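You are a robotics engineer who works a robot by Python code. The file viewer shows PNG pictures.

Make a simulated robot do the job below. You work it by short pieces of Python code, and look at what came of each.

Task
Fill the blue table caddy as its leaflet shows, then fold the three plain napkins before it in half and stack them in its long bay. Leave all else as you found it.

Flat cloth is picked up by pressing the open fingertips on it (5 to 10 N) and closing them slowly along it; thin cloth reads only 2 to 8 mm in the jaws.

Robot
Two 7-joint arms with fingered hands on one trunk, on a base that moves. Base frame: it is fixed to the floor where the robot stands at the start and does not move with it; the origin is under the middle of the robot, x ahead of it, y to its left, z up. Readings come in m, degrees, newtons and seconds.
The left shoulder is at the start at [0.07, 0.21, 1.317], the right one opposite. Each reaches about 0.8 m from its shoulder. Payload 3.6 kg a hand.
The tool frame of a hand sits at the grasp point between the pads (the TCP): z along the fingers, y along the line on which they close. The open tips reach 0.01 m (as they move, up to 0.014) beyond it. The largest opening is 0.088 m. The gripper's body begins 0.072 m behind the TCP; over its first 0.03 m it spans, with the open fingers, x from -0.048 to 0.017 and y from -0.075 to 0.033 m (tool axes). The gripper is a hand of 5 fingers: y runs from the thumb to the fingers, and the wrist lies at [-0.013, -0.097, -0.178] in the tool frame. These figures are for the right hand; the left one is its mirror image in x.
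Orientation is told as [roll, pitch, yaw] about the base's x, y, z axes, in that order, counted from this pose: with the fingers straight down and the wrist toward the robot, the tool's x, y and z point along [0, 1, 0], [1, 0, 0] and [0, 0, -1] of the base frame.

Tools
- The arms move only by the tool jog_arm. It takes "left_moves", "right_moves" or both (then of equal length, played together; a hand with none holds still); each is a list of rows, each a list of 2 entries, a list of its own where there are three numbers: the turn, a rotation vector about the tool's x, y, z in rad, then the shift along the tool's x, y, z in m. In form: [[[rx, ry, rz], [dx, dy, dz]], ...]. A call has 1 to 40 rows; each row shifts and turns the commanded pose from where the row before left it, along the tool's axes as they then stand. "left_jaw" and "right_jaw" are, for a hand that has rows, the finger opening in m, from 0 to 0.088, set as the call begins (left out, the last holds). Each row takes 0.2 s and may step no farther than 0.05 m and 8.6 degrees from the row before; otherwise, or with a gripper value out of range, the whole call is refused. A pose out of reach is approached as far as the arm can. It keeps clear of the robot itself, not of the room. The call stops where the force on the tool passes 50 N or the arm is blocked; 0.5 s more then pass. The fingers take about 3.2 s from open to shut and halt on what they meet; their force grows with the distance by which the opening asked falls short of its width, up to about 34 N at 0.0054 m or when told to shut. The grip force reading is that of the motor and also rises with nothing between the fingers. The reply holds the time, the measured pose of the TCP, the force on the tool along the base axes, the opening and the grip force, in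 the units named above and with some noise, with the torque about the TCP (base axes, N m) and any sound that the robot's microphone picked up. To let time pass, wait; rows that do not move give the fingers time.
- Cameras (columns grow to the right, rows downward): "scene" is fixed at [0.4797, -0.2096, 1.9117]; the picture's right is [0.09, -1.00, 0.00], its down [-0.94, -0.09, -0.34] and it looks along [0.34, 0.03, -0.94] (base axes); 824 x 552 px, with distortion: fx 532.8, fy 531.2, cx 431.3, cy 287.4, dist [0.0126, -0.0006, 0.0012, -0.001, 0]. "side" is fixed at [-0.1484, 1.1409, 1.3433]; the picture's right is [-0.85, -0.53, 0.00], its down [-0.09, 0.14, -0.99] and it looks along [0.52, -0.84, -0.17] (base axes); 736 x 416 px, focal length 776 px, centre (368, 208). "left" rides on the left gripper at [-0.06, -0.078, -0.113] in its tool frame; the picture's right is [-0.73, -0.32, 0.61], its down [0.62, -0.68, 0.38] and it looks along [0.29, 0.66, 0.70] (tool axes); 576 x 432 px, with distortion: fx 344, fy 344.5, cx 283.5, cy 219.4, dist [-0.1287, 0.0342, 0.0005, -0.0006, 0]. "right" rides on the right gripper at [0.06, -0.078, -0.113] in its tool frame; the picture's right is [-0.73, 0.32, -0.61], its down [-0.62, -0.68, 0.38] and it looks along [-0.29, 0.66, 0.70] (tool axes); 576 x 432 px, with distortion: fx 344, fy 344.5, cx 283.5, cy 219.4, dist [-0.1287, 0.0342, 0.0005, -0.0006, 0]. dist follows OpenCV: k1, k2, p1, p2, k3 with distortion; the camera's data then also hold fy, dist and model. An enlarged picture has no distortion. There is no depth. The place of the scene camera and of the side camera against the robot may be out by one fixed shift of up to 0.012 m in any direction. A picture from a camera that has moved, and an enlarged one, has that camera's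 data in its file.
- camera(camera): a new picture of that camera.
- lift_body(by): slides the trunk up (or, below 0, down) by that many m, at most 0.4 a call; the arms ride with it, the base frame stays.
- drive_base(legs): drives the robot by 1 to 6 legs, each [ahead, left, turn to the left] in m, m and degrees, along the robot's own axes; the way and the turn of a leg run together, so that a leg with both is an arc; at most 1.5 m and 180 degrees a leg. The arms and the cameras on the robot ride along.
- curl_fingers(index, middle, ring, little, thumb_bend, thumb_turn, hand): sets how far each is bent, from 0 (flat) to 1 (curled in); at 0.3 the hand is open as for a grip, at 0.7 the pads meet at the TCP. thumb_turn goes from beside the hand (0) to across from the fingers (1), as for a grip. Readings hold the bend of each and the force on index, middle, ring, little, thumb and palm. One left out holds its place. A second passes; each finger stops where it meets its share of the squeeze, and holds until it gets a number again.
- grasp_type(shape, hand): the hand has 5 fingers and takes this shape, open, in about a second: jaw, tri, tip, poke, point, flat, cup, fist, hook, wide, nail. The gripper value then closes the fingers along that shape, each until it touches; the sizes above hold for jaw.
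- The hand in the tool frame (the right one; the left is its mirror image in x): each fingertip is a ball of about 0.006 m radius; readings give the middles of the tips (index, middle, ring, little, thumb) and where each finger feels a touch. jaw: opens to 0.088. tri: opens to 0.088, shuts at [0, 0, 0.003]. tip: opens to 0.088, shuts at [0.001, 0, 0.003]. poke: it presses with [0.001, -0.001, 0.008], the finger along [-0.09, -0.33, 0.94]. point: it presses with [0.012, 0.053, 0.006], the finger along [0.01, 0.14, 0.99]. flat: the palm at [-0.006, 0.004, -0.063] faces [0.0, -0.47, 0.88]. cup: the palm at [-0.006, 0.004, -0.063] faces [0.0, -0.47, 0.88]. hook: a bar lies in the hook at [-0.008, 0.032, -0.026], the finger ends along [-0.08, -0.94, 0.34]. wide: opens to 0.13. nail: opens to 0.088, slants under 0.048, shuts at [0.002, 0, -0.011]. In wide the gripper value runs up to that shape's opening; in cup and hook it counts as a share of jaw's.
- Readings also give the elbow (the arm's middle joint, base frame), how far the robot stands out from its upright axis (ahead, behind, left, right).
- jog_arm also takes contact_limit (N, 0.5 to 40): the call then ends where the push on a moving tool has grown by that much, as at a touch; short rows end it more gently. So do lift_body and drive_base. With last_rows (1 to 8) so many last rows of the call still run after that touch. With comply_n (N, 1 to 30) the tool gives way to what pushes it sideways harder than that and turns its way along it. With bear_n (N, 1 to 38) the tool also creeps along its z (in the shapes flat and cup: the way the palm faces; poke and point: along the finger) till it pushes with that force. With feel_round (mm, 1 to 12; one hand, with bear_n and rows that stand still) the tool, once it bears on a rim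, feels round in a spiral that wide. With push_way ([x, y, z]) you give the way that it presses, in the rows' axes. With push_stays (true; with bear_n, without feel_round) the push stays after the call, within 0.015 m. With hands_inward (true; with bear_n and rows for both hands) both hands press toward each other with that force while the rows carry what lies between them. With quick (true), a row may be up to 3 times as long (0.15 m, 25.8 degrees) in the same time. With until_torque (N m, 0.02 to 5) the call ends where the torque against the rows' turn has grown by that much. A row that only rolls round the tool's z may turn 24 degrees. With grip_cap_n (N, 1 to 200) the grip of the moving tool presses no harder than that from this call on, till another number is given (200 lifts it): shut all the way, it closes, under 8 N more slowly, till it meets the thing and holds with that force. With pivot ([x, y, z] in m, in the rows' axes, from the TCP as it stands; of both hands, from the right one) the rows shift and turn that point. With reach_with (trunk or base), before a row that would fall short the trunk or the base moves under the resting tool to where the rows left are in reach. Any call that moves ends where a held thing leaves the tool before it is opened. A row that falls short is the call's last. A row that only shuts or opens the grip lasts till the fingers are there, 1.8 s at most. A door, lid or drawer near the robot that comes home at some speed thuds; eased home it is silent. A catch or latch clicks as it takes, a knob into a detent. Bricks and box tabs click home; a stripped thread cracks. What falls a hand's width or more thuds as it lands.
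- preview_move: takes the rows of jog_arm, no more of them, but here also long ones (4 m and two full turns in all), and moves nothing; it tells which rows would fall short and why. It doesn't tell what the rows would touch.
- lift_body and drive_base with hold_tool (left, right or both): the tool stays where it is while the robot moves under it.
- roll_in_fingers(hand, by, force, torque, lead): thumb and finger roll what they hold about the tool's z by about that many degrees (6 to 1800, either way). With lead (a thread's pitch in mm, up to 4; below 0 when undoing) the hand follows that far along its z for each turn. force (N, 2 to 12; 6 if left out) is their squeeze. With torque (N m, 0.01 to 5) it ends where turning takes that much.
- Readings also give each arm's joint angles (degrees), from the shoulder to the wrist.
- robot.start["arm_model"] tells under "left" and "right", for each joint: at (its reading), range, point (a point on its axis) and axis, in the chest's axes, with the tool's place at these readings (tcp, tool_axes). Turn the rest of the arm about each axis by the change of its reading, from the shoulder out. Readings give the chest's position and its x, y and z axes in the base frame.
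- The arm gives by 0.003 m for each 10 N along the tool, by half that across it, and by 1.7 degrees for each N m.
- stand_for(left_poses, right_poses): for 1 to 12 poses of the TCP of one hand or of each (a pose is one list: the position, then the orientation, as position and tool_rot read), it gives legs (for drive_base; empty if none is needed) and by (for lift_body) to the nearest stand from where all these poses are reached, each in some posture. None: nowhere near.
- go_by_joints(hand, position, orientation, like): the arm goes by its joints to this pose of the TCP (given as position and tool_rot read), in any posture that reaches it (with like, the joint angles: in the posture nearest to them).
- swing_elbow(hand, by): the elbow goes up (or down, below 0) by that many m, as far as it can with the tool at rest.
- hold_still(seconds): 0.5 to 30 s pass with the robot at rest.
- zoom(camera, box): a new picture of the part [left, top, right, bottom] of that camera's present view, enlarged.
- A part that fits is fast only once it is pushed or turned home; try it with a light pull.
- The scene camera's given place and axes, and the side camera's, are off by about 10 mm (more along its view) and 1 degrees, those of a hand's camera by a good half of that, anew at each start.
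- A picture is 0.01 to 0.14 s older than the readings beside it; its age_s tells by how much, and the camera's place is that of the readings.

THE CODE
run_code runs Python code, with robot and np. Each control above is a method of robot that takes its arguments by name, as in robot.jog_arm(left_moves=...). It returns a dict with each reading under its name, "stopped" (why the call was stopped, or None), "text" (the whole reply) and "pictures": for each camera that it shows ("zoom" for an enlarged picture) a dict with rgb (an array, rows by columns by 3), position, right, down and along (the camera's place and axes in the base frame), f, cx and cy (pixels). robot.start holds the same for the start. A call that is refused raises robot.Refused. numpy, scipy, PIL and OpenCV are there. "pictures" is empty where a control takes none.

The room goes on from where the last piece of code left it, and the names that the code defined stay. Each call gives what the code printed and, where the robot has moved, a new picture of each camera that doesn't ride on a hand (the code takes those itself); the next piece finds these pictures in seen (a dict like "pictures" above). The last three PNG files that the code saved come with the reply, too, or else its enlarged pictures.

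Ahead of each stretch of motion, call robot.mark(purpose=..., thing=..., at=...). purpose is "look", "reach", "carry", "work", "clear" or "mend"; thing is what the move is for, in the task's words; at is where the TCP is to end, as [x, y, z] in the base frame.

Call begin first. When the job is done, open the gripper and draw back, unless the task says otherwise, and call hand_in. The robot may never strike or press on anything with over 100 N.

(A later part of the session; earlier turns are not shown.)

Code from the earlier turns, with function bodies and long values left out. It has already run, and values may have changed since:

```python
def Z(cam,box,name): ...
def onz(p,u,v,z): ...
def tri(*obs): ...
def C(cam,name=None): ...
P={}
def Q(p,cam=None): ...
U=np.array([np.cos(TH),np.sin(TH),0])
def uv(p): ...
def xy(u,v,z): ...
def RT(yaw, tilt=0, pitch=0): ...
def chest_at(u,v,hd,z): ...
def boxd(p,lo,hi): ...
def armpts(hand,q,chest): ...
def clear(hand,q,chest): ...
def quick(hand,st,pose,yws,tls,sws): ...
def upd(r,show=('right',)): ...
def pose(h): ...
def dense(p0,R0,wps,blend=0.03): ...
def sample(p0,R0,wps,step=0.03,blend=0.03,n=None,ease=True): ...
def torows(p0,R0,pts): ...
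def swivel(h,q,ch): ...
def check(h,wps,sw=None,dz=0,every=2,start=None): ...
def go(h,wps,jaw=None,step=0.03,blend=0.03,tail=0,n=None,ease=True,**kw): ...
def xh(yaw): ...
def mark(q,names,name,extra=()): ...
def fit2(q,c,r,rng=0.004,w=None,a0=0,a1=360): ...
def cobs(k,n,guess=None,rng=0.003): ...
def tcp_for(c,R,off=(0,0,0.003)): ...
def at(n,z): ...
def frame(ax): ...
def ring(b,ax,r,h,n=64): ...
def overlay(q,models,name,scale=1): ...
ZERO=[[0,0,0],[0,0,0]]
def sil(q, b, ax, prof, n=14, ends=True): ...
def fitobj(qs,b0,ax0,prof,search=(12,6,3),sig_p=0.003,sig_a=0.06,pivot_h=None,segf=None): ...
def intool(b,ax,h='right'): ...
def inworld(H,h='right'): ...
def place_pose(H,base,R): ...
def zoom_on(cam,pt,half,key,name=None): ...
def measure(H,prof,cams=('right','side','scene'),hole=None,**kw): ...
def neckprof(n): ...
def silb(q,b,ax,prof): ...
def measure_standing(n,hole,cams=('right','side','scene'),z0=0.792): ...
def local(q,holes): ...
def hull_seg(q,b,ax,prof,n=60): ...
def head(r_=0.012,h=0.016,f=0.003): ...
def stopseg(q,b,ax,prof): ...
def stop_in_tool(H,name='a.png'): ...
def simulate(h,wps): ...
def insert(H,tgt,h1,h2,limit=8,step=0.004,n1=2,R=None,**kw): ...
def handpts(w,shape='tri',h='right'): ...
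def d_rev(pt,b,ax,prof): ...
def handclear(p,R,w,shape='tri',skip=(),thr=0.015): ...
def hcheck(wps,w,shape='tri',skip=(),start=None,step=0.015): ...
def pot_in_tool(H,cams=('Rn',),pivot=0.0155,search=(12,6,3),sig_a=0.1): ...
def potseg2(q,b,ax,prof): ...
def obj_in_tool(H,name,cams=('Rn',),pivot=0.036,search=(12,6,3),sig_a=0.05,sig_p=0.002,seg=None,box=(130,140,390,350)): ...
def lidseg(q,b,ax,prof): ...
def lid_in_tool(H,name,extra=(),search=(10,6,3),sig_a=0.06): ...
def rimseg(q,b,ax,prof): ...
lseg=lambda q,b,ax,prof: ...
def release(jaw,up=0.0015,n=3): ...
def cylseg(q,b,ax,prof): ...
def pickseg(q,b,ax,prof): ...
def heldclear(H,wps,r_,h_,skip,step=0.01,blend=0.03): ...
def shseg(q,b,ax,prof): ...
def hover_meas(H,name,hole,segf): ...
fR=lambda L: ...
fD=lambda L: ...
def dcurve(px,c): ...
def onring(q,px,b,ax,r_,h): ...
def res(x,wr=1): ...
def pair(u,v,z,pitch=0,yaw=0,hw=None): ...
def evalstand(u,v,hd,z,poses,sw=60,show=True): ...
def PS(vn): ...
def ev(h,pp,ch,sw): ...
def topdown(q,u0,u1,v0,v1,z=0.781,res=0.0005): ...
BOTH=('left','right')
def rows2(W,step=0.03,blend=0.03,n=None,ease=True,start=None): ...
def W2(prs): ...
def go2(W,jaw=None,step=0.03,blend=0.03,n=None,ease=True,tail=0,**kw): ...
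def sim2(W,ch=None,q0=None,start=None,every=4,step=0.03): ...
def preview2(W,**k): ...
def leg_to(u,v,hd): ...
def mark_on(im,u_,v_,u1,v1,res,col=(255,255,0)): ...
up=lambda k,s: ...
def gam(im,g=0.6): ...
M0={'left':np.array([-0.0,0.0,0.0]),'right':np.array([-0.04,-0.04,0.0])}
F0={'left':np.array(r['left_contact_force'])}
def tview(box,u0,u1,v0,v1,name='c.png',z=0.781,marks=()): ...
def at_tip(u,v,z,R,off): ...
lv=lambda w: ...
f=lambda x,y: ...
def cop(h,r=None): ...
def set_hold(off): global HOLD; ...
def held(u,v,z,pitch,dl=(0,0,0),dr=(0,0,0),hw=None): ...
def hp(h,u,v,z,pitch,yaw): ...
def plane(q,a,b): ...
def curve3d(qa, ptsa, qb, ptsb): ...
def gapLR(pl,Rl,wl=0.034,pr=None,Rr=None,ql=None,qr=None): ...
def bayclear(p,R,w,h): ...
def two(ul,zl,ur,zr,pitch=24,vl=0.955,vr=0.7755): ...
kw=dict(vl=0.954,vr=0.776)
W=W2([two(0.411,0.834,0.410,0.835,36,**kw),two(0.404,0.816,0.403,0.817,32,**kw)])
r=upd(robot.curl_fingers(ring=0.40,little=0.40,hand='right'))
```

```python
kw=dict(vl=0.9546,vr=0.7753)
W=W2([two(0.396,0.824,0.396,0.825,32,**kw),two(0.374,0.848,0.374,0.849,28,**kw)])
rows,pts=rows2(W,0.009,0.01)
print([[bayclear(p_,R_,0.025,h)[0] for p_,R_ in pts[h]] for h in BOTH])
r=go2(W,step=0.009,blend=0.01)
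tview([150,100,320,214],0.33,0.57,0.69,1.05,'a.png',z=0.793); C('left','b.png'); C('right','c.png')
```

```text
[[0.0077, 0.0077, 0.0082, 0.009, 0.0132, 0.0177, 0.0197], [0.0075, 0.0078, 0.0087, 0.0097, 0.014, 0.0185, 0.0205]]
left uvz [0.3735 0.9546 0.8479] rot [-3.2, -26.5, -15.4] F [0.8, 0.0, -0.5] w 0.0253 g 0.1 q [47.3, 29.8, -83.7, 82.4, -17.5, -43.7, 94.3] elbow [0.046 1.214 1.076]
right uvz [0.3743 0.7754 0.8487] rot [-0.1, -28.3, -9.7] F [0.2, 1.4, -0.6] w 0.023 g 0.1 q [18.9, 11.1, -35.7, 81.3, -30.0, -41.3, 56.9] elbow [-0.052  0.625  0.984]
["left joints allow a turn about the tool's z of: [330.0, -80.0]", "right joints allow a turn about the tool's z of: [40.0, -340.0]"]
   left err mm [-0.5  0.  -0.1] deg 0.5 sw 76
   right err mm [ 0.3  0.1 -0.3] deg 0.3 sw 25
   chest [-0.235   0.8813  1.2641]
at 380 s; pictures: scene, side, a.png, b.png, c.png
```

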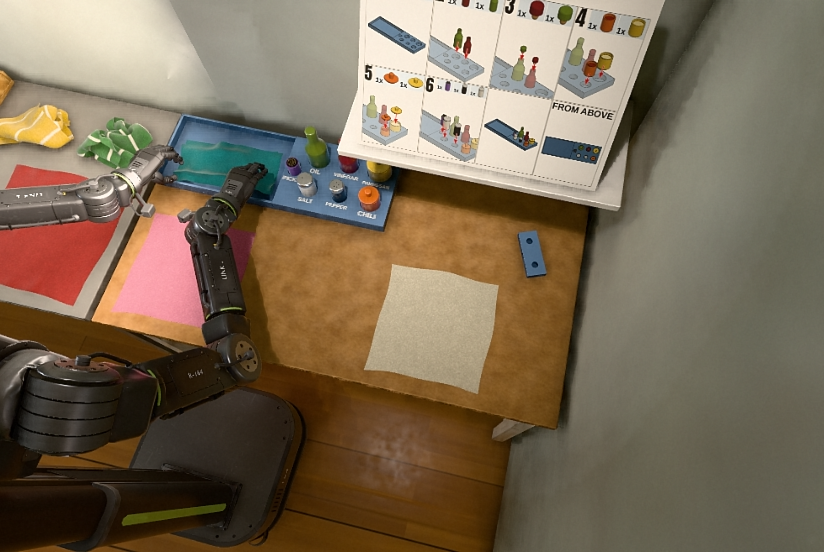

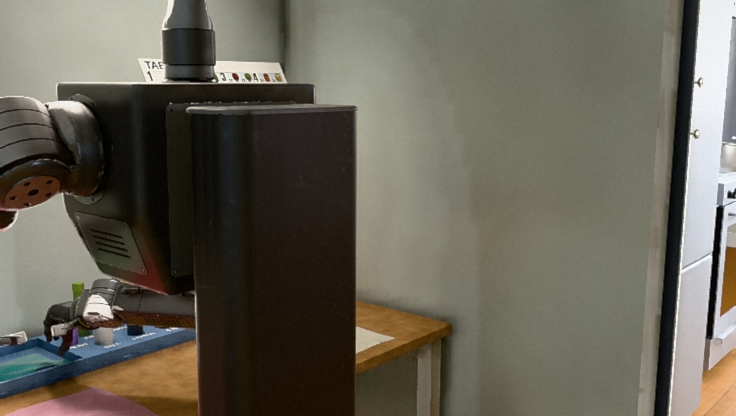

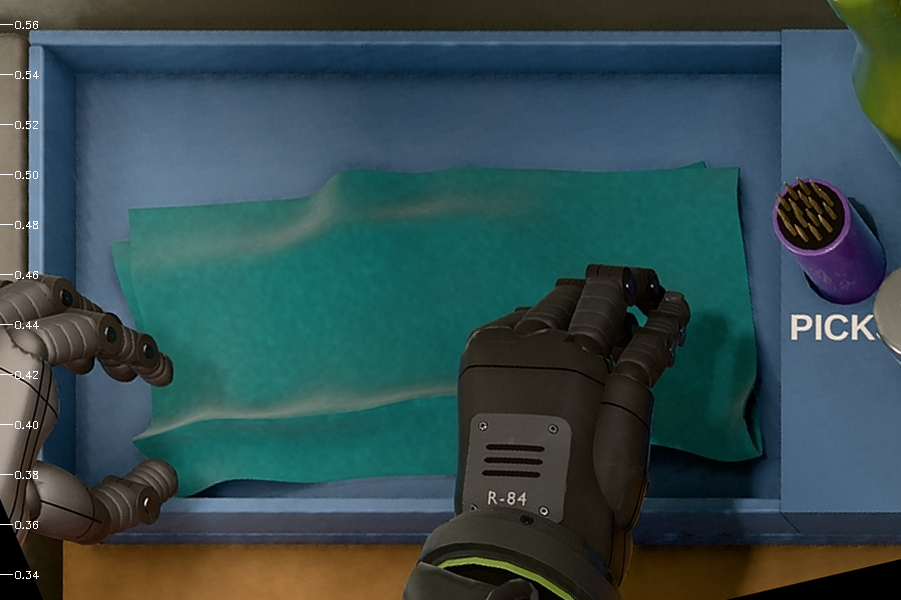

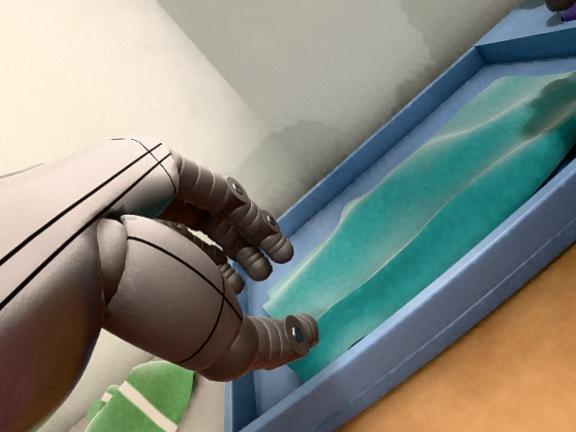

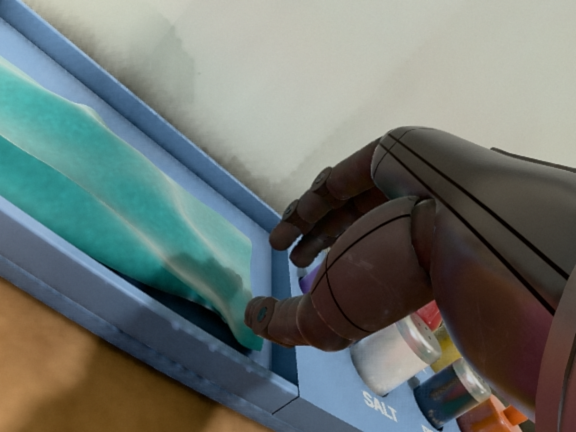

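```python
tview([90,190,300,345],0.0,0.32,0.70,1.05,'a.png',z=0.782,marks=[(0.283,1.003),(0.286,0.752),(0.031,1.000),(0.035,0.750)])
def pk(u,z,pl,pr,vc=0.8763,hw=0.091,yaw=-0.8,sp=4):
    c=xy(u,vc,z); d=xh(yaw)*hw
    return dict(left=(c+d,RT(yaw-sp,0,pl)),right=(c-d,RT(yaw+sp,0,pr)))
print(uv(pk(0.173,0.8,0,0)['left'][0]),uv(pk(0.173,0.8,0,0)['right'][0]))
W=W2([pk(0.29,0.858,20,20),pk(0.19,0.835,5,5),pk(0.173,0.800,1.3,1.0)])
sim2(W,step=0.025,every=2); preview2(W,step=0.025)
```

```text
[0.1743 0.9673 0.8   ] [0.1717 0.7853 0.8   ]
 0 | l [0.37, 0.96, 0.85] e0.000 [47, 30, -84, 84, -16, -45, 93] sw77 wall0.25 sh0.43 | r [0.37, 0.78, 0.85] e0.000 [18, 12, -36, 83, -28, -42, 56] sw26 wall0.25 sh0.27 gap0.030
 2 | l [0.33, 0.96, 0.85] e0.000 [46, 34, -85, 94, -13, -54, 91] sw76 wall0.28 sh0.44 | r [0.33, 0.78, 0.85] e0.000 [15, 16, -38, 93, -22, -48, 51] sw28 wall0.29 sh0.28 gap0.029
 4 | l [0.29, 0.97, 0.86] e0.000 [45, 37, -86, 103, -9, -63, 88] sw75 wall0.32 sh0.45 | r [0.28, 0.79, 0.86] e0.000 [11, 20, -39, 102, -16, -55, 47] sw29 wall0.32 sh0.29 gap0.029
 6 | l [0.24, 0.97, 0.85] e0.000 [44, 39, -87, 109, -4, -68, 87] sw74 wall0.35 sh0.46 | r [0.24, 0.79, 0.85] e0.000 [7, 21, -40, 109, -12, -62, 45] sw29 wall0.36 sh0.30 gap0.028
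 8 | l [0.2, 0.97, 0.84] e0.000 [42, 40, -88, 114, 0, -71, 86] sw73 wall0.38 sh0.47 | r [0.2, 0.79, 0.84] e0.000 [4, 23, -41, 114, -9, -68, 45] sw28 wall0.39 sh0.32 gap0.026
10 | l [0.18, 0.97, 0.81] e0.000 [40, 39, -89, 111, 2, -70, 86] sw73 wall0.40 sh0.48 | r [0.17, 0.79, 0.81] e0.000 [2, 23, -41, 111, -8, -68, 45] sw27 wall0.40 sh0.33 gap0.025
11 | l [0.17, 0.97, 0.8] e0.000 [40, 39, -90, 111, 2, -70, 86] sw73 wall0.40 sh0.49 | r [0.17, 0.79, 0.8] e0.000 [2, 23, -41, 110, -8, -67, 45] sw27 wall0.40 sh0.34 gap0.025
every row is in reach
left fingertips at the last pose, as now bent (base frame): [[0.915, 0.469, 0.796], [0.918, 0.482, 0.797], [0.922, 0.497, 0.8], [0.926, 0.508, 0.811], [0.879, 0.482, 0.797]]
right fingertips at the last pose, as now bent (base frame): [[0.888, 0.302, 0.798], [0.887, 0.288, 0.797], [0.907, 0.272, 0.801], [0.905, 0.26, 0.812], [0.851, 0.299, 0.798]]
at 380 s; pictures: scene, side, a.png
```

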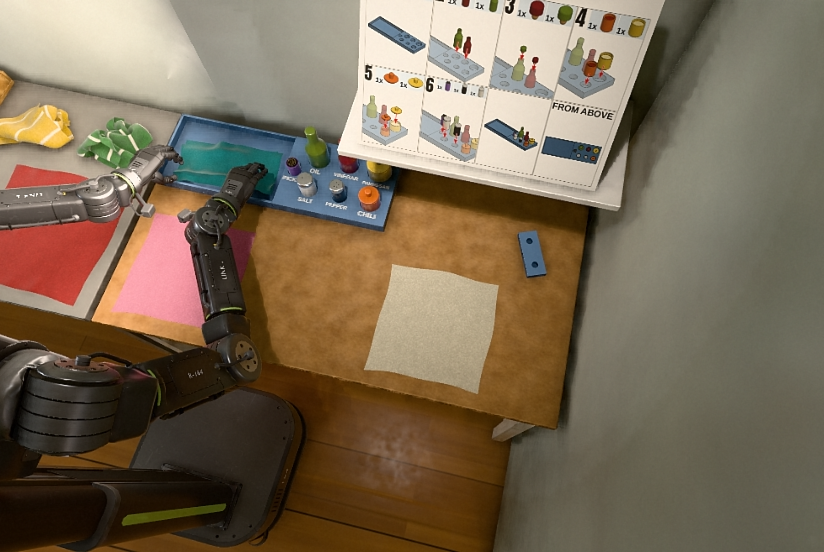

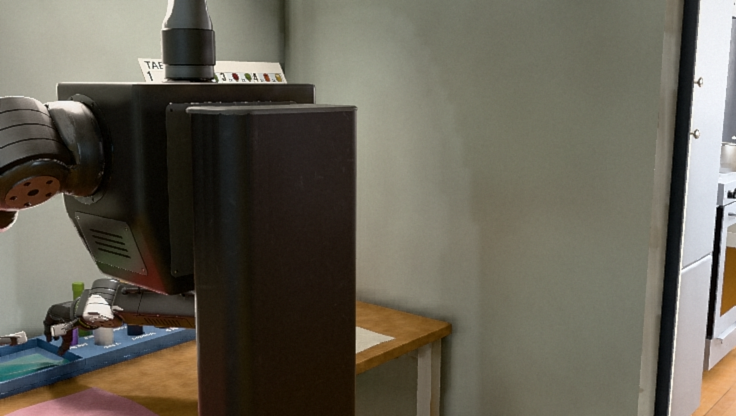

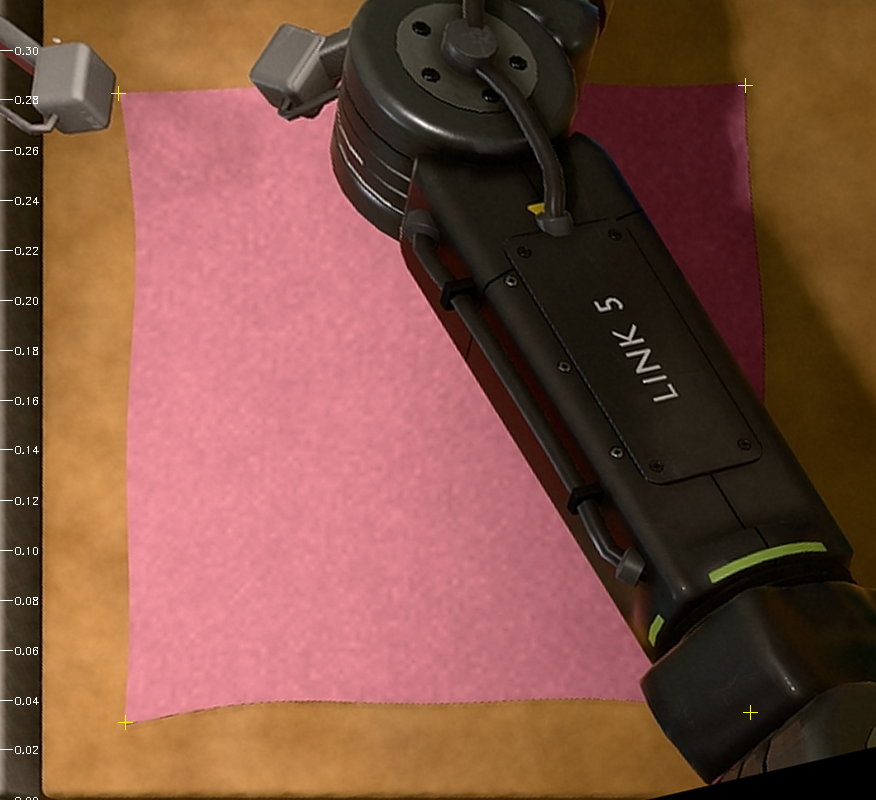

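```python
kp=dict(vc=0.872,yaw=0.9)
W=W2([pk(0.29,0.858,20,20,**kp),pk(0.193,0.835,5,5,**kp),pk(0.1755,0.798,1.3,1.0,**kp)])
robot.mark(purpose='reach',thing='pink napkin',at=xy(0.177,0.781,0.79).tolist())
r=go2(W,jaw=0.056,step=0.022,tail=2)
for h in BOTH:
    F0[h]=np.array(r[h+'_contact_force']); M0[h]=np.array(r[h+'_moment']); p,R=pose(h)
    print(h,[uv(p+R@np.array(t)).tolist() for t in r[h+'_fingertips']])
tview([90,190,300,345],0.0,0.32,0.70,1.05,'a.png',z=0.782); C('left','b.png'); C('right','c.png')
```

```text
left uvz [0.1744 0.9626 0.7979] rot [-0.3, -1.6, -10.6] F [0.5, 0.1, -0.1] w 0.055 g 0.1 q [38.8, 37.6, -89.4, 110.1, 0.5, -71.1, 88.1] elbow [0.002 1.252 1.062]
right uvz [0.1763 0.7806 0.798 ] rot [0.2, -1.1, -2.8] F [0.4, -0.1, 0.1] w 0.0548 g 0.1 q [3.5, 25.2, -43.2, 109.8, -5.5, -65.7, 45.7] elbow [-0.136  0.556  0.98 ]
["left joints allow a turn about the tool's z of: [80.0, -10.0]", "right joints allow a turn about the tool's z of: [40.0, -240.0]"]
   left err mm [ 0.3 -0.3 -0.1] deg 0.5 sw 71
   right err mm [-0.6 -0.5  0. ] deg 0.2 sw 32
   chest [-0.2362  0.8812  1.2645]
left [[0.2075806388466564, 0.9554341221111021, 0.7943631854497655], [0.20860344343127832, 0.9702063264264656, 0.7952936963023783], [0.20895498618972885, 0.9851273417528814, 0.7990058007348864], [0.2089820453015859, 0.996082788255629, 0.8071370650726079], [0.1395519533214597, 0.9656045340358933, 0.7954170673188373]]
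right [[0.20964744483124562, 0.7879460567710995, 0.7956651497269902], [0.21108423620434585, 0.774618761128048, 0.7960240666991225], [0.21161928495285046, 0.7606014513082613, 0.7993630408309234], [0.21445578172407317, 0.7486649298224538, 0.8094572837884559], [0.14217838133820324, 0.7787456130612994, 0.79544764819916]]
at 383 s; pictures: scene, side, a.png, b.png, c.png
```

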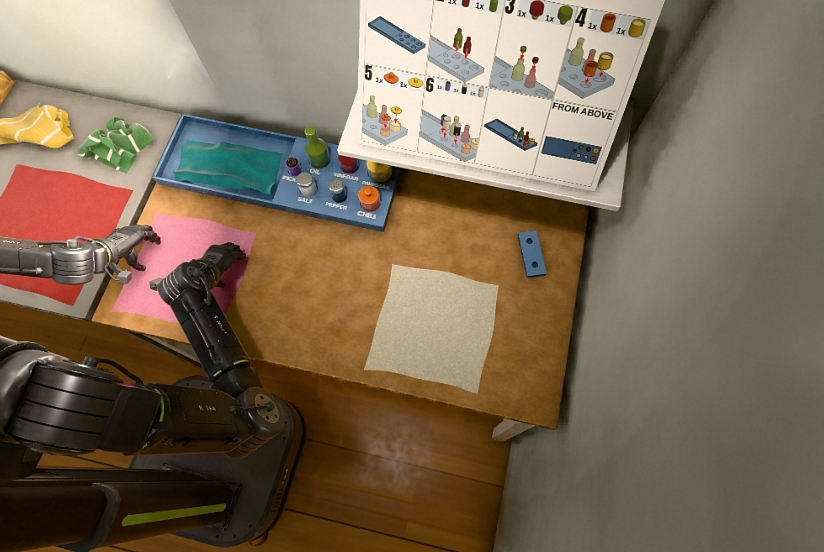

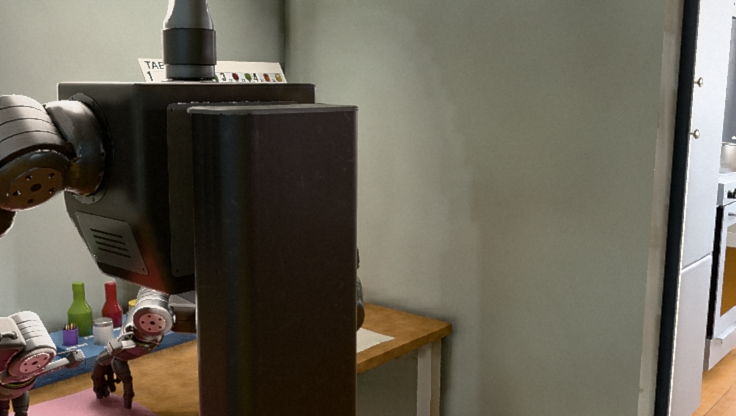

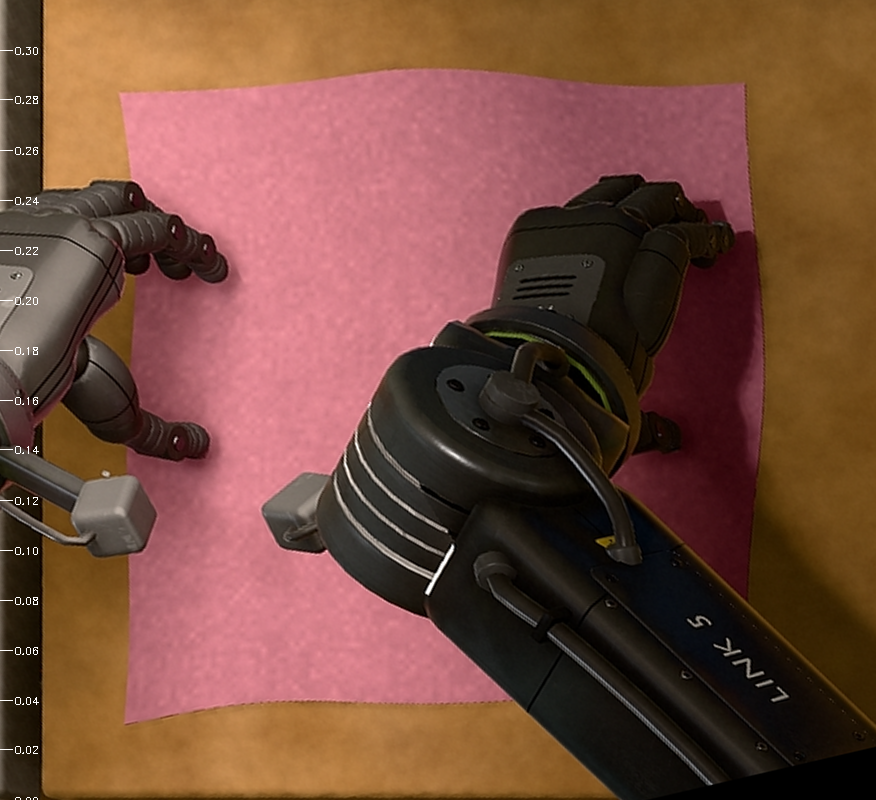

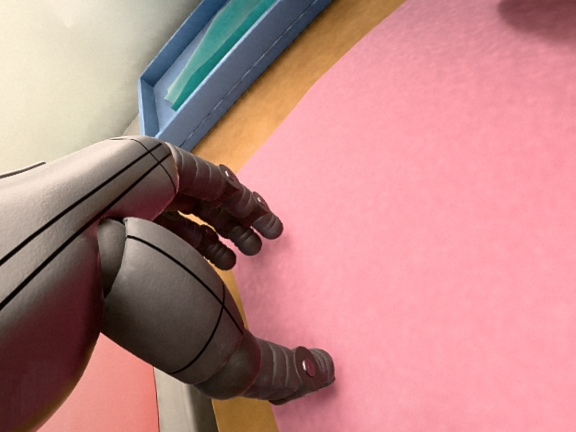

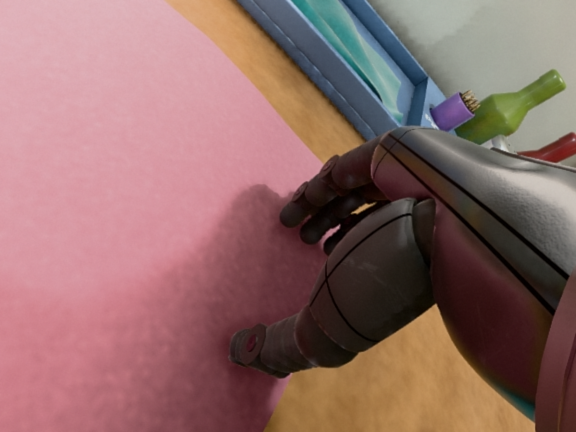

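```python
r=upd(robot.jog_arm(left_moves=[ZERO]*8,right_moves=[ZERO]*8,bear_n=7),BOTH)
for h in BOTH:
    cop(h); p,R=pose(h); print(h,r[h+'_finger forces'],[np.round(uv(p+R@np.array(t)),4).tolist() for t in r[h+'_fingertips']])
```

```text
left uvz [0.1749 0.9624 0.7909] rot [-0.4, -1.3, -10.6] F [1.2, -0.2, 8.4] w 0.058 g 0.1 q [38.3, 37.1, -89.2, 108.5, 0.5, -69.9, 88.0] elbow [0.001 1.25  1.059]
right uvz [0.1774 0.7816 0.7905] rot [0.3, -0.9, -2.8] F [1.7, -0.7, 8.0] w 0.059 g 0.0 q [3.7, 24.6, -43.3, 107.9, -5.6, -64.5, 45.7] elbow [-0.135  0.559  0.979]
["left joints allow a turn about the tool's z of: [80.0, -10.0]", "right joints allow a turn about the tool's z of: [50.0, -240.0]"]
left F tool [-0.2  0.9 -8.5] M tool [ 0.241  0.037 -0.031] cop y mm raw -29 no-side-force -13
left [0.0, 0.0, 0.1, 0.0, 0.0, 0.0] [[0.2081, 0.9552, 0.7872], [0.2091, 0.97, 0.7881], [0.2095, 0.9849, 0.7918], [0.2096, 0.9961, 0.802], [0.1408, 0.964, 0.7879]]
right F tool [-0.5  1.5 -7.9] M tool [ 0.301  0.016 -0.018] cop y mm raw -40 no-side-force -12
right [0.1, 0.0, 0.1, 0.1, 0.1, 0.0] [[0.2107, 0.789, 0.7881], [0.2121, 0.7757, 0.7884], [0.2127, 0.7617, 0.7917], [0.2156, 0.7497, 0.8018], [0.1426, 0.778, 0.7874]]
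at 385 s; pictures: scene, side
```

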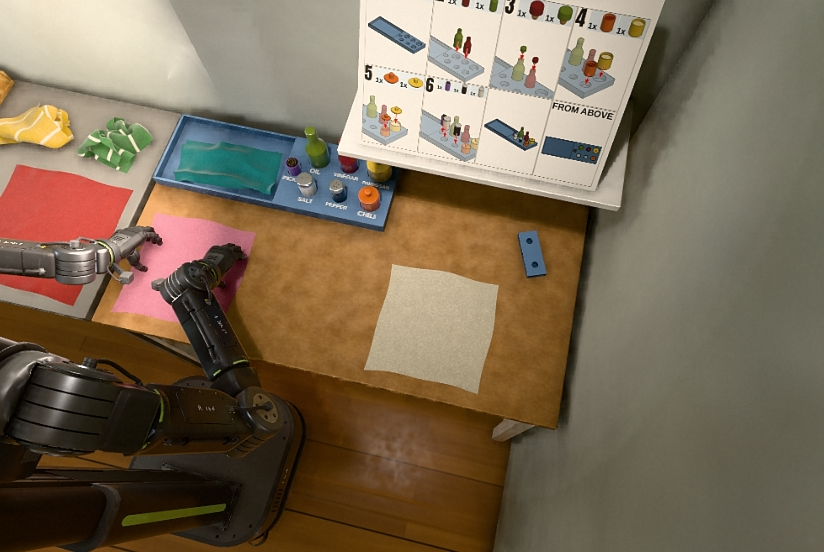

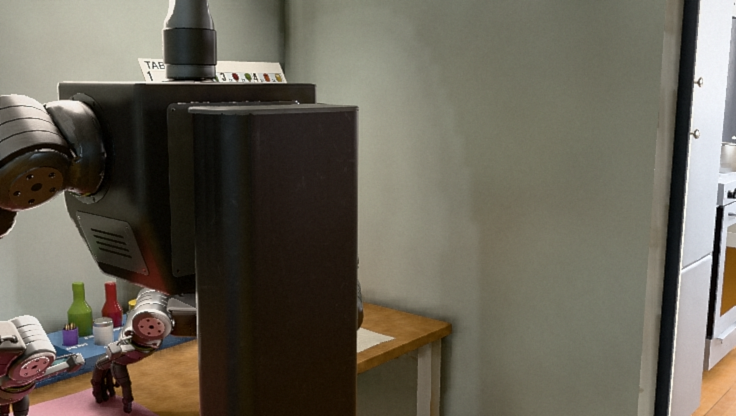

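```python
robot.mark(purpose='work',thing='pink napkin',at=xy(0.177,0.781,0.79).tolist())
r=upd(robot.jog_arm(left_moves=[ZERO]*13,right_moves=[ZERO]*13,left_jaw=0.0,right_jaw=0.0,bear_n=7,grip_cap_n=15),BOTH)
for h in BOTH: print(h,r[h+'_fingertips'],r[h+'_finger forces'])
tview([90,190,300,345],0.0,0.32,0.70,1.05,'a.png',z=0.782); C('left','b.png'); C('right','c.png')
```

```text
STOPPED: stopped in row 2 (left hand): the held thing left the tool; the commanded pose is now the measured one
left uvz [0.1749 0.963  0.7896] rot [-0.4, -1.6, -10.6] F [-2.2, -0.8, 3.4] w 0.0 g 15.1 q [38.0, 37.2, -89.1, 108.4, -0.1, -69.7, 88.1] elbow [-0.     1.249  1.058]
right uvz [0.1765 0.782  0.7899] rot [0.3, -0.9, -2.7] F [-0.2, 0.5, 2.1] w 0.001 g 14.6 q [3.5, 24.6, -43.3, 108.0, -5.8, -64.4, 45.8] elbow [-0.136  0.559  0.979]
["left joints allow a turn about the tool's z of: [80.0, -10.0]", "right joints allow a turn about the tool's z of: [40.0, -240.0]", 'stopped in row 2 (left hand): the held thing left the tool; the commanded pose is now the measured one']
left [[-0.0041, 0.0017, 0.0027], [0.0068, -0.004, 0.0024], [0.0235, -0.0013, 0.0007], [0.0359, 0.001, -0.0096], [-0.0012, -0.0042, 0.0002]] [0.0, 0.0, 0.0, 0.1, 0.0, 0.1]
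right [[0.0042, -0.0013, 0.0018], [-0.0092, 0.0028, 0.0018], [-0.0229, -0.0018, 0.0003], [-0.0346, 0.0001, -0.0097], [-0.0002, -0.0088, 0.0014]] [0.0, 0.0, 0.1, 0.0, 0.0, 0.0]
at 389 s; pictures: scene, side, a.png, b.png, c.png
```

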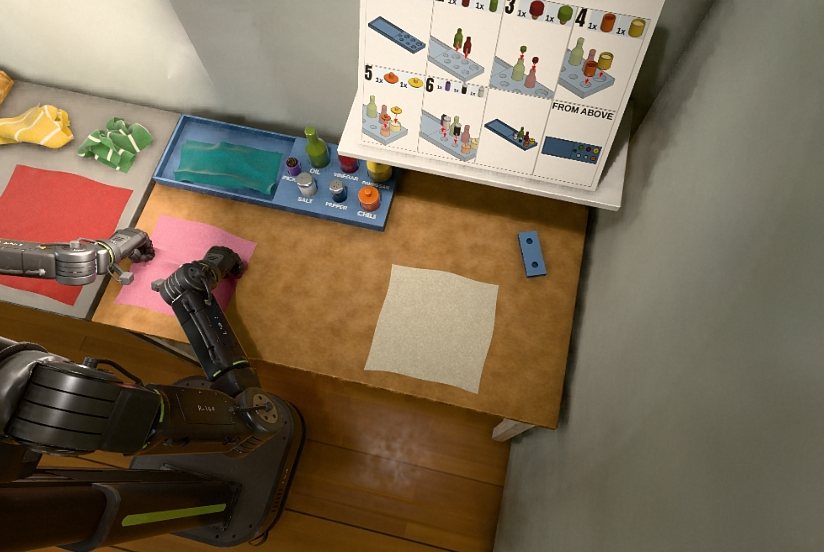

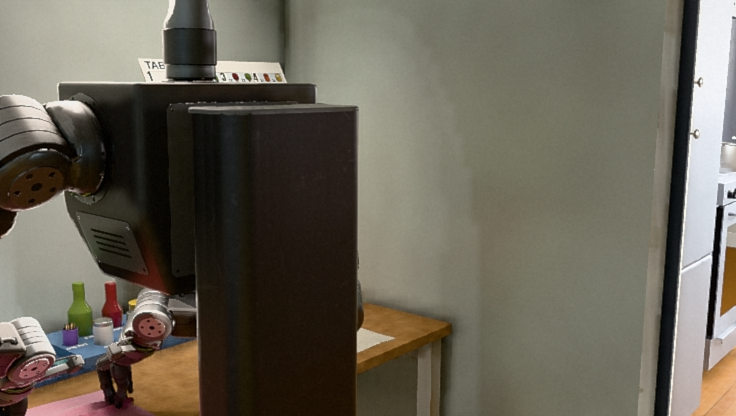

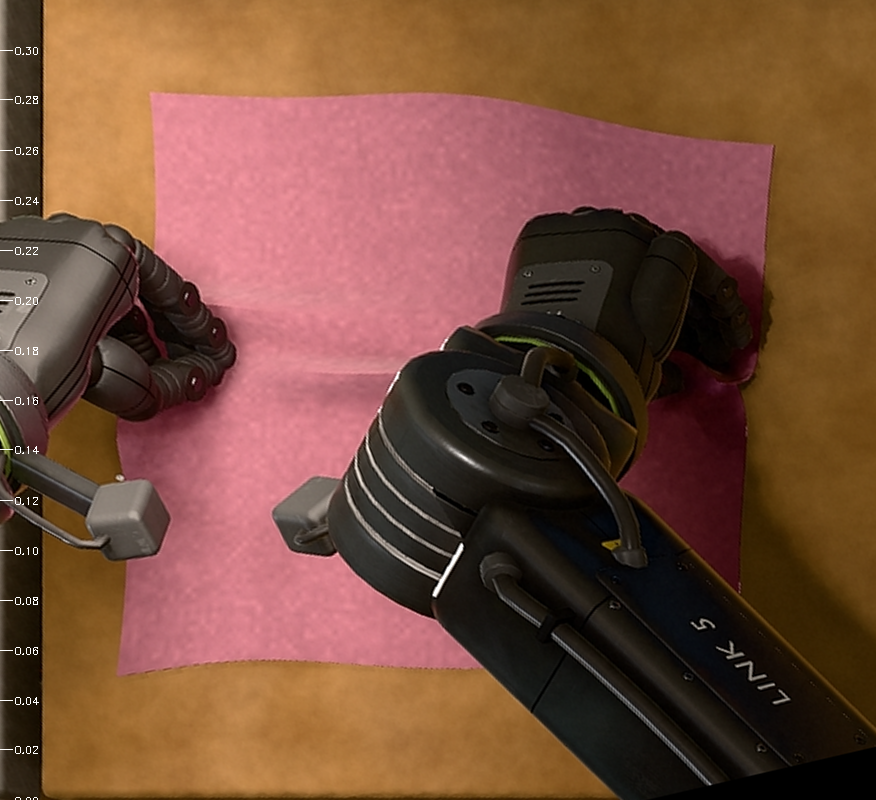

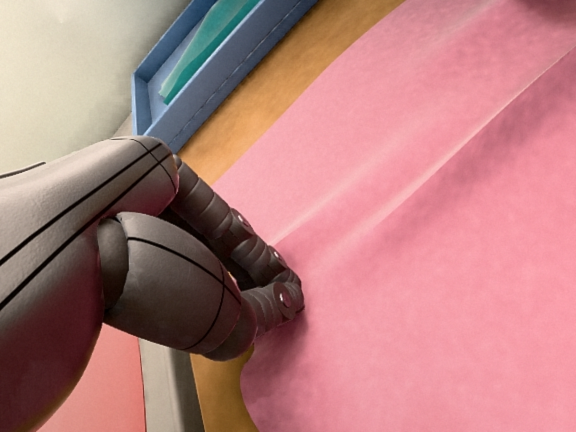

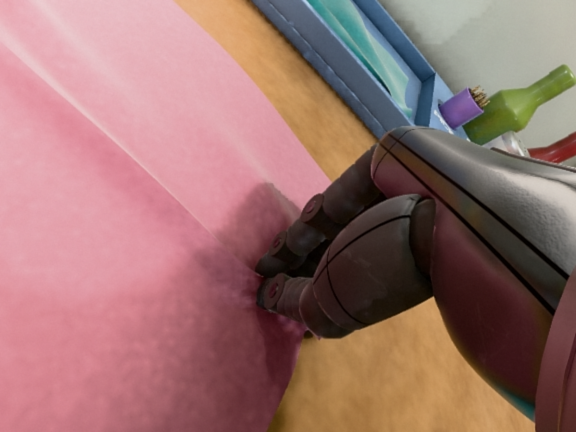

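```python
P['L8']=Z('left',[200,210,400,360],'a.png'); P['R8']=Z('right',[180,200,380,350],'b.png'); Z('side',[80,380,144,416],'c.png')
```

```text
at 389 s; pictures: a.png, b.png, c.png
```

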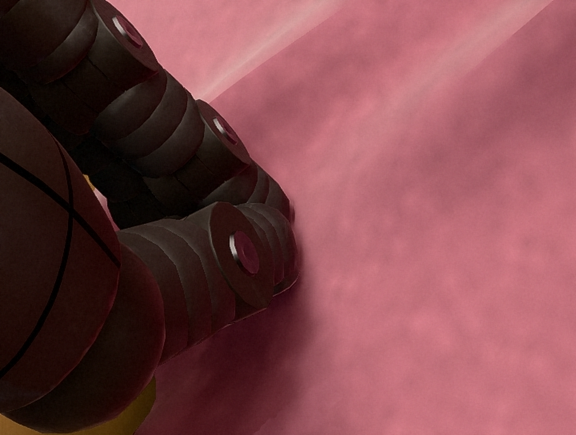

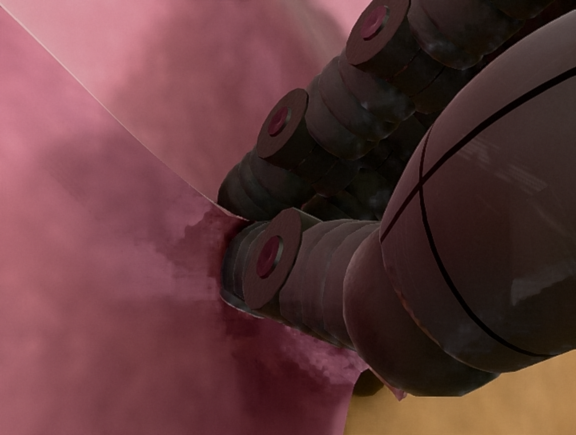

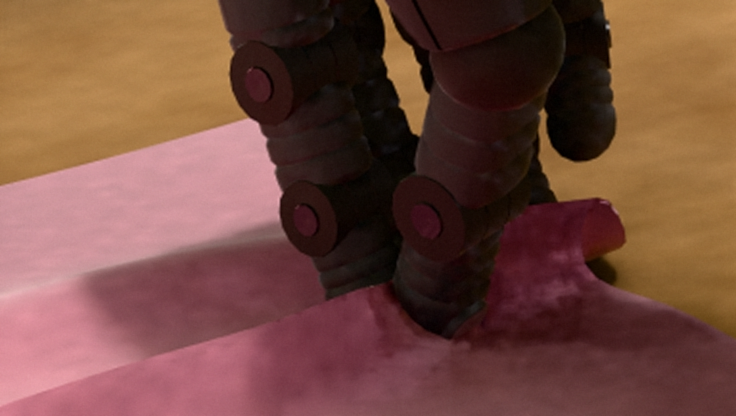

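```python
robot.mark(purpose='mend',thing='pink napkin',at=xy(0.185,0.963,0.79).tolist())
p,R=pose('left')
r=go('left',[(xy(0.175,0.963,0.812),R),(xy(0.183,0.963,0.816),R)],jaw=0.036,step=0.012,blend=0.008,tail=2)
tview([90,190,300,345],0.0,0.32,0.70,1.05,'a.png',z=0.782); P['L8']=C('left','b.png'); P['R8']=C('right','c.png')
```

```text
left uvz [0.1834 0.9635 0.8149] rot [-0.3, -1.6, -10.5] F [-0.5, -0.2, -0.4] w 0.036 g 0.1 q [39.8, 38.2, -87.3, 111.8, 3.0, -72.3, 85.8] elbow [0.005 1.254 1.067]
["left joints allow a turn about the tool's z of: [80.0, -10.0]"]
  err mm [ 0.4  0.5 -1.1] deg 0.1 sw 71 shelf (np.float64(0.473), 'cam') chest z 1.2645
at 392 s; pictures: scene, side, a.png, b.png, c.png
```

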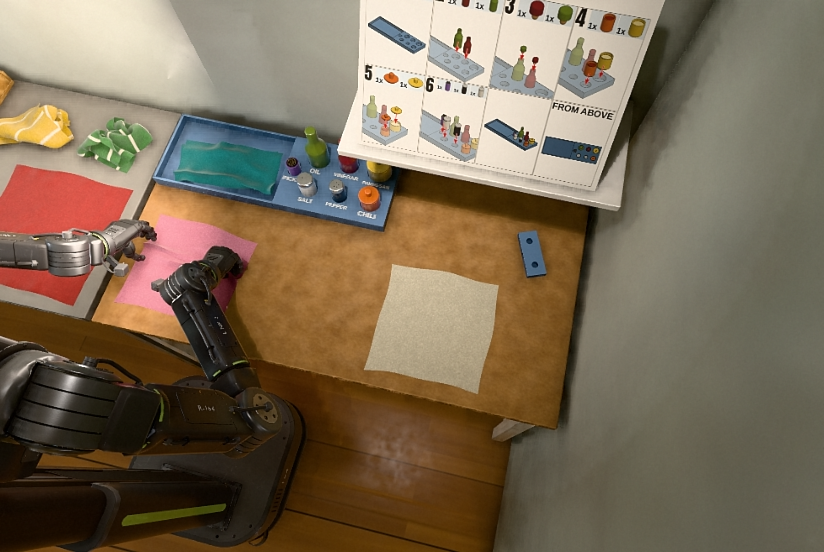

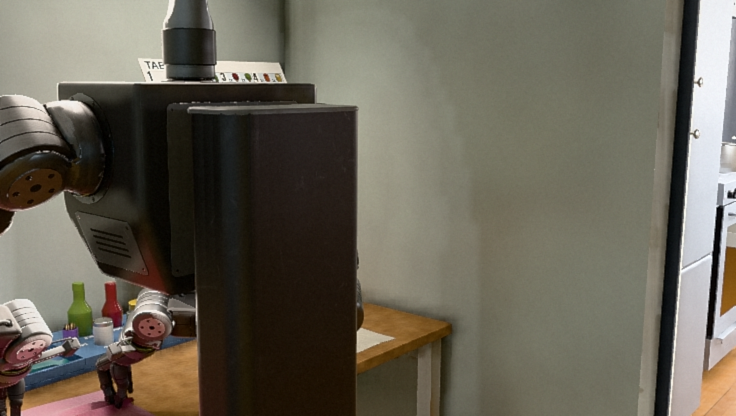

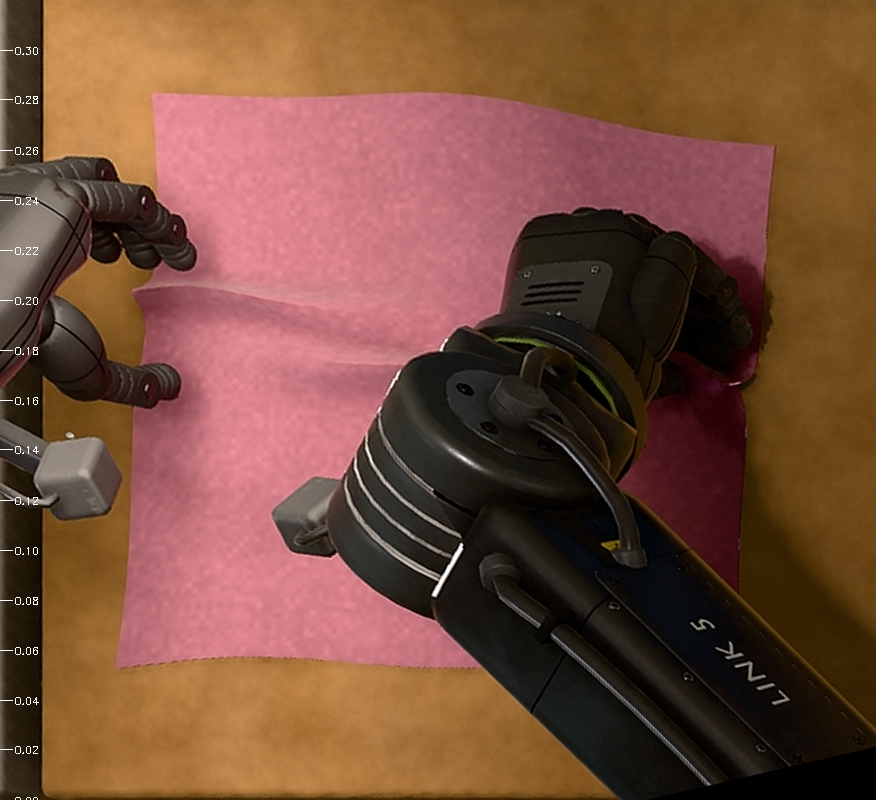

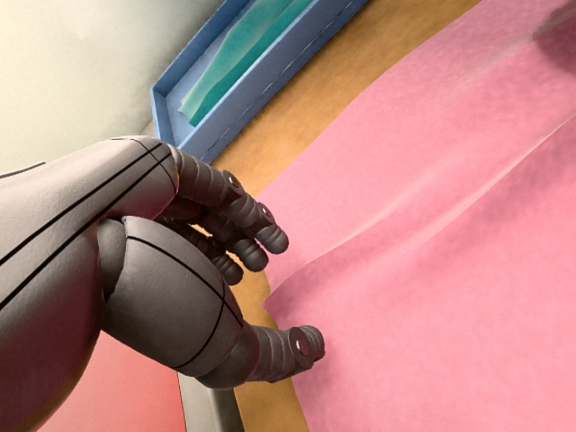

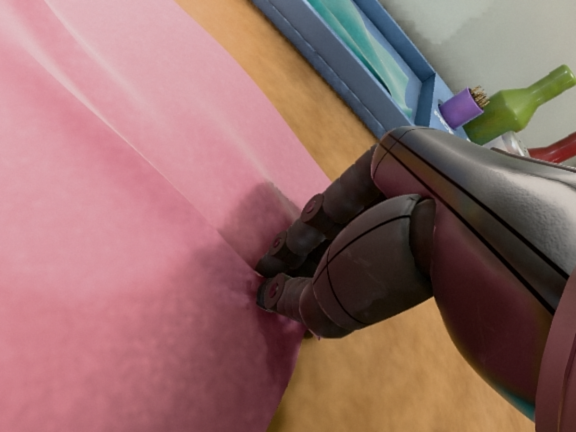

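```python
P['L9']=Z('left',[230,200,430,350],'a.png'); P['S9']=Z('scene',[125,230,185,270],'b.png')
```

```text
at 392 s; pictures: a.png, b.png
```

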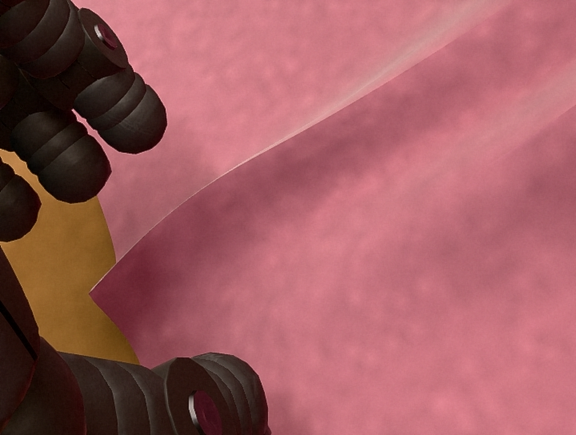

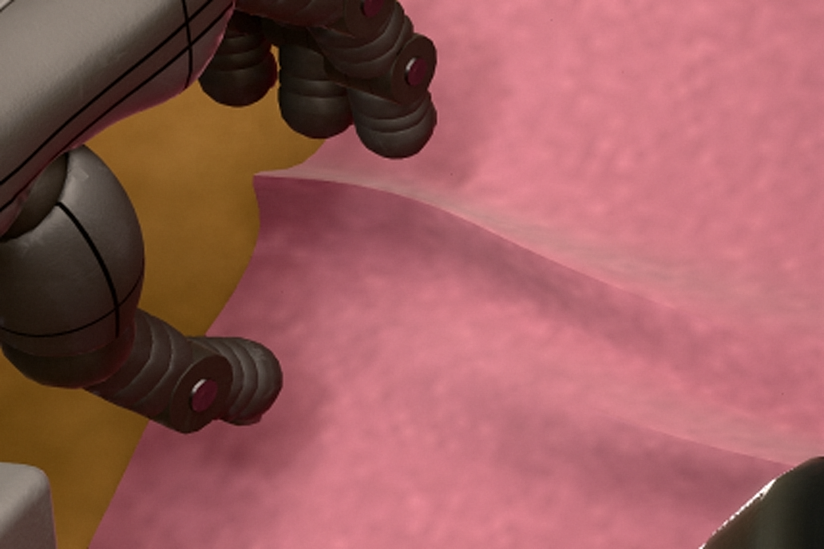

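```python
A_,B_=Q('L9'),Q('S9')
X_,e=tri((A_,89,293),(B_,253,176)); print('apex end',uv(X_),e)
curve3d(A_,[(130,250),(180,205),(240,167),(310,130),(400,75)],B_,[(253,176),(340,181),(420,200),(500,237),(600,280),(700,315)])
for px in [(137,362),(118,325)]: print('near edge',uv(onz(A_,*px,0.783)))
for px in [(117,262),(100,200)]: print('far edge',uv(onz(A_,*px,0.783)))
for px in [(256,240),(210,328),(90,545),(300,166),(325,142)]: print('scene edge',uv(onz(B_,*px,0.783)))
```

```text
apex end [0.1982 0.9872 0.7982] [0.00039888943302614444, 0.00039888943302604187]
(130, 250) [0.1999 0.977  0.7979] 0.0 [313. 179.]
(180, 205) [0.2007 0.9649 0.7971] 0.0001 [385. 192.]
(240, 167) [0.1995 0.9524 0.796 ] 0.0 [455. 216.]
(310, 130) [0.1971 0.9391 0.7944] 0.0 [528. 249.]
(400, 75) [0.1945 0.922  0.7935] 0.0001 [621. 287.]
near edge [0.1909 0.9927 0.783 ]
near edge [0.1997 0.9937 0.783 ]
far edge [0.2112 0.9888 0.783 ]
far edge [0.2262 0.987  0.783 ]
scene edge [0.1918 0.9917 0.783 ]
scene edge [0.175  0.9928 0.783 ]
scene edge [0.1338 0.9964 0.783 ]
scene edge [0.2063 0.99   0.783 ]
scene edge [0.2115 0.9876 0.783 ]
at 392 s; pictures: none, as the robot has not moved
```

```python
Rs=RT(-3,0,5.5)
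r=go('left',[(xy(0.255,0.961,0.815),Rs),(xy(0.268,0.961,0.7975),Rs)],step=0.02,blend=0.02)
p,R=pose('left'); d=R.T@(U*0.0042)
r=upd(robot.jog_arm(left_moves=[ZERO]*4+[[[0,0,0],d.tolist()]]*5,bear_n=4),('left',))
tview([90,190,300,345],0.0,0.32,0.70,1.05,'a.png',z=0.782); C('left','b.png')
```

```text
left uvz [0.2687 0.9608 0.7976] rot [-0.2, -5.7, -10.7] F [-0.2, 0.2, -0.2] w 0.036 g 0.1 q [43.6, 32.0, -85.4, 94.0, 3.8, -60.7, 83.0] elbow [0.029 1.224 1.067]
["left joints allow a turn about the tool's z of: [70.0, -30.0]"]
  err mm [ 0.7 -0.2  0.1] deg 0.3 sw 74 shelf (np.float64(0.447), 'cam') chest z 1.2646
left uvz [0.2903 0.9604 0.7926] rot [-0.2, -5.7, -10.6] F [0.2, 0.4, -0.5] w 0.034 g 0.0 q [44.6, 29.8, -84.5, 88.4, 5.5, -57.5, 81.1] elbow [0.036 1.214 1.067]
["left joints allow a turn about the tool's z of: [70.0, -30.0]"]
at 396 s; pictures: scene, side, a.png, b.png
```

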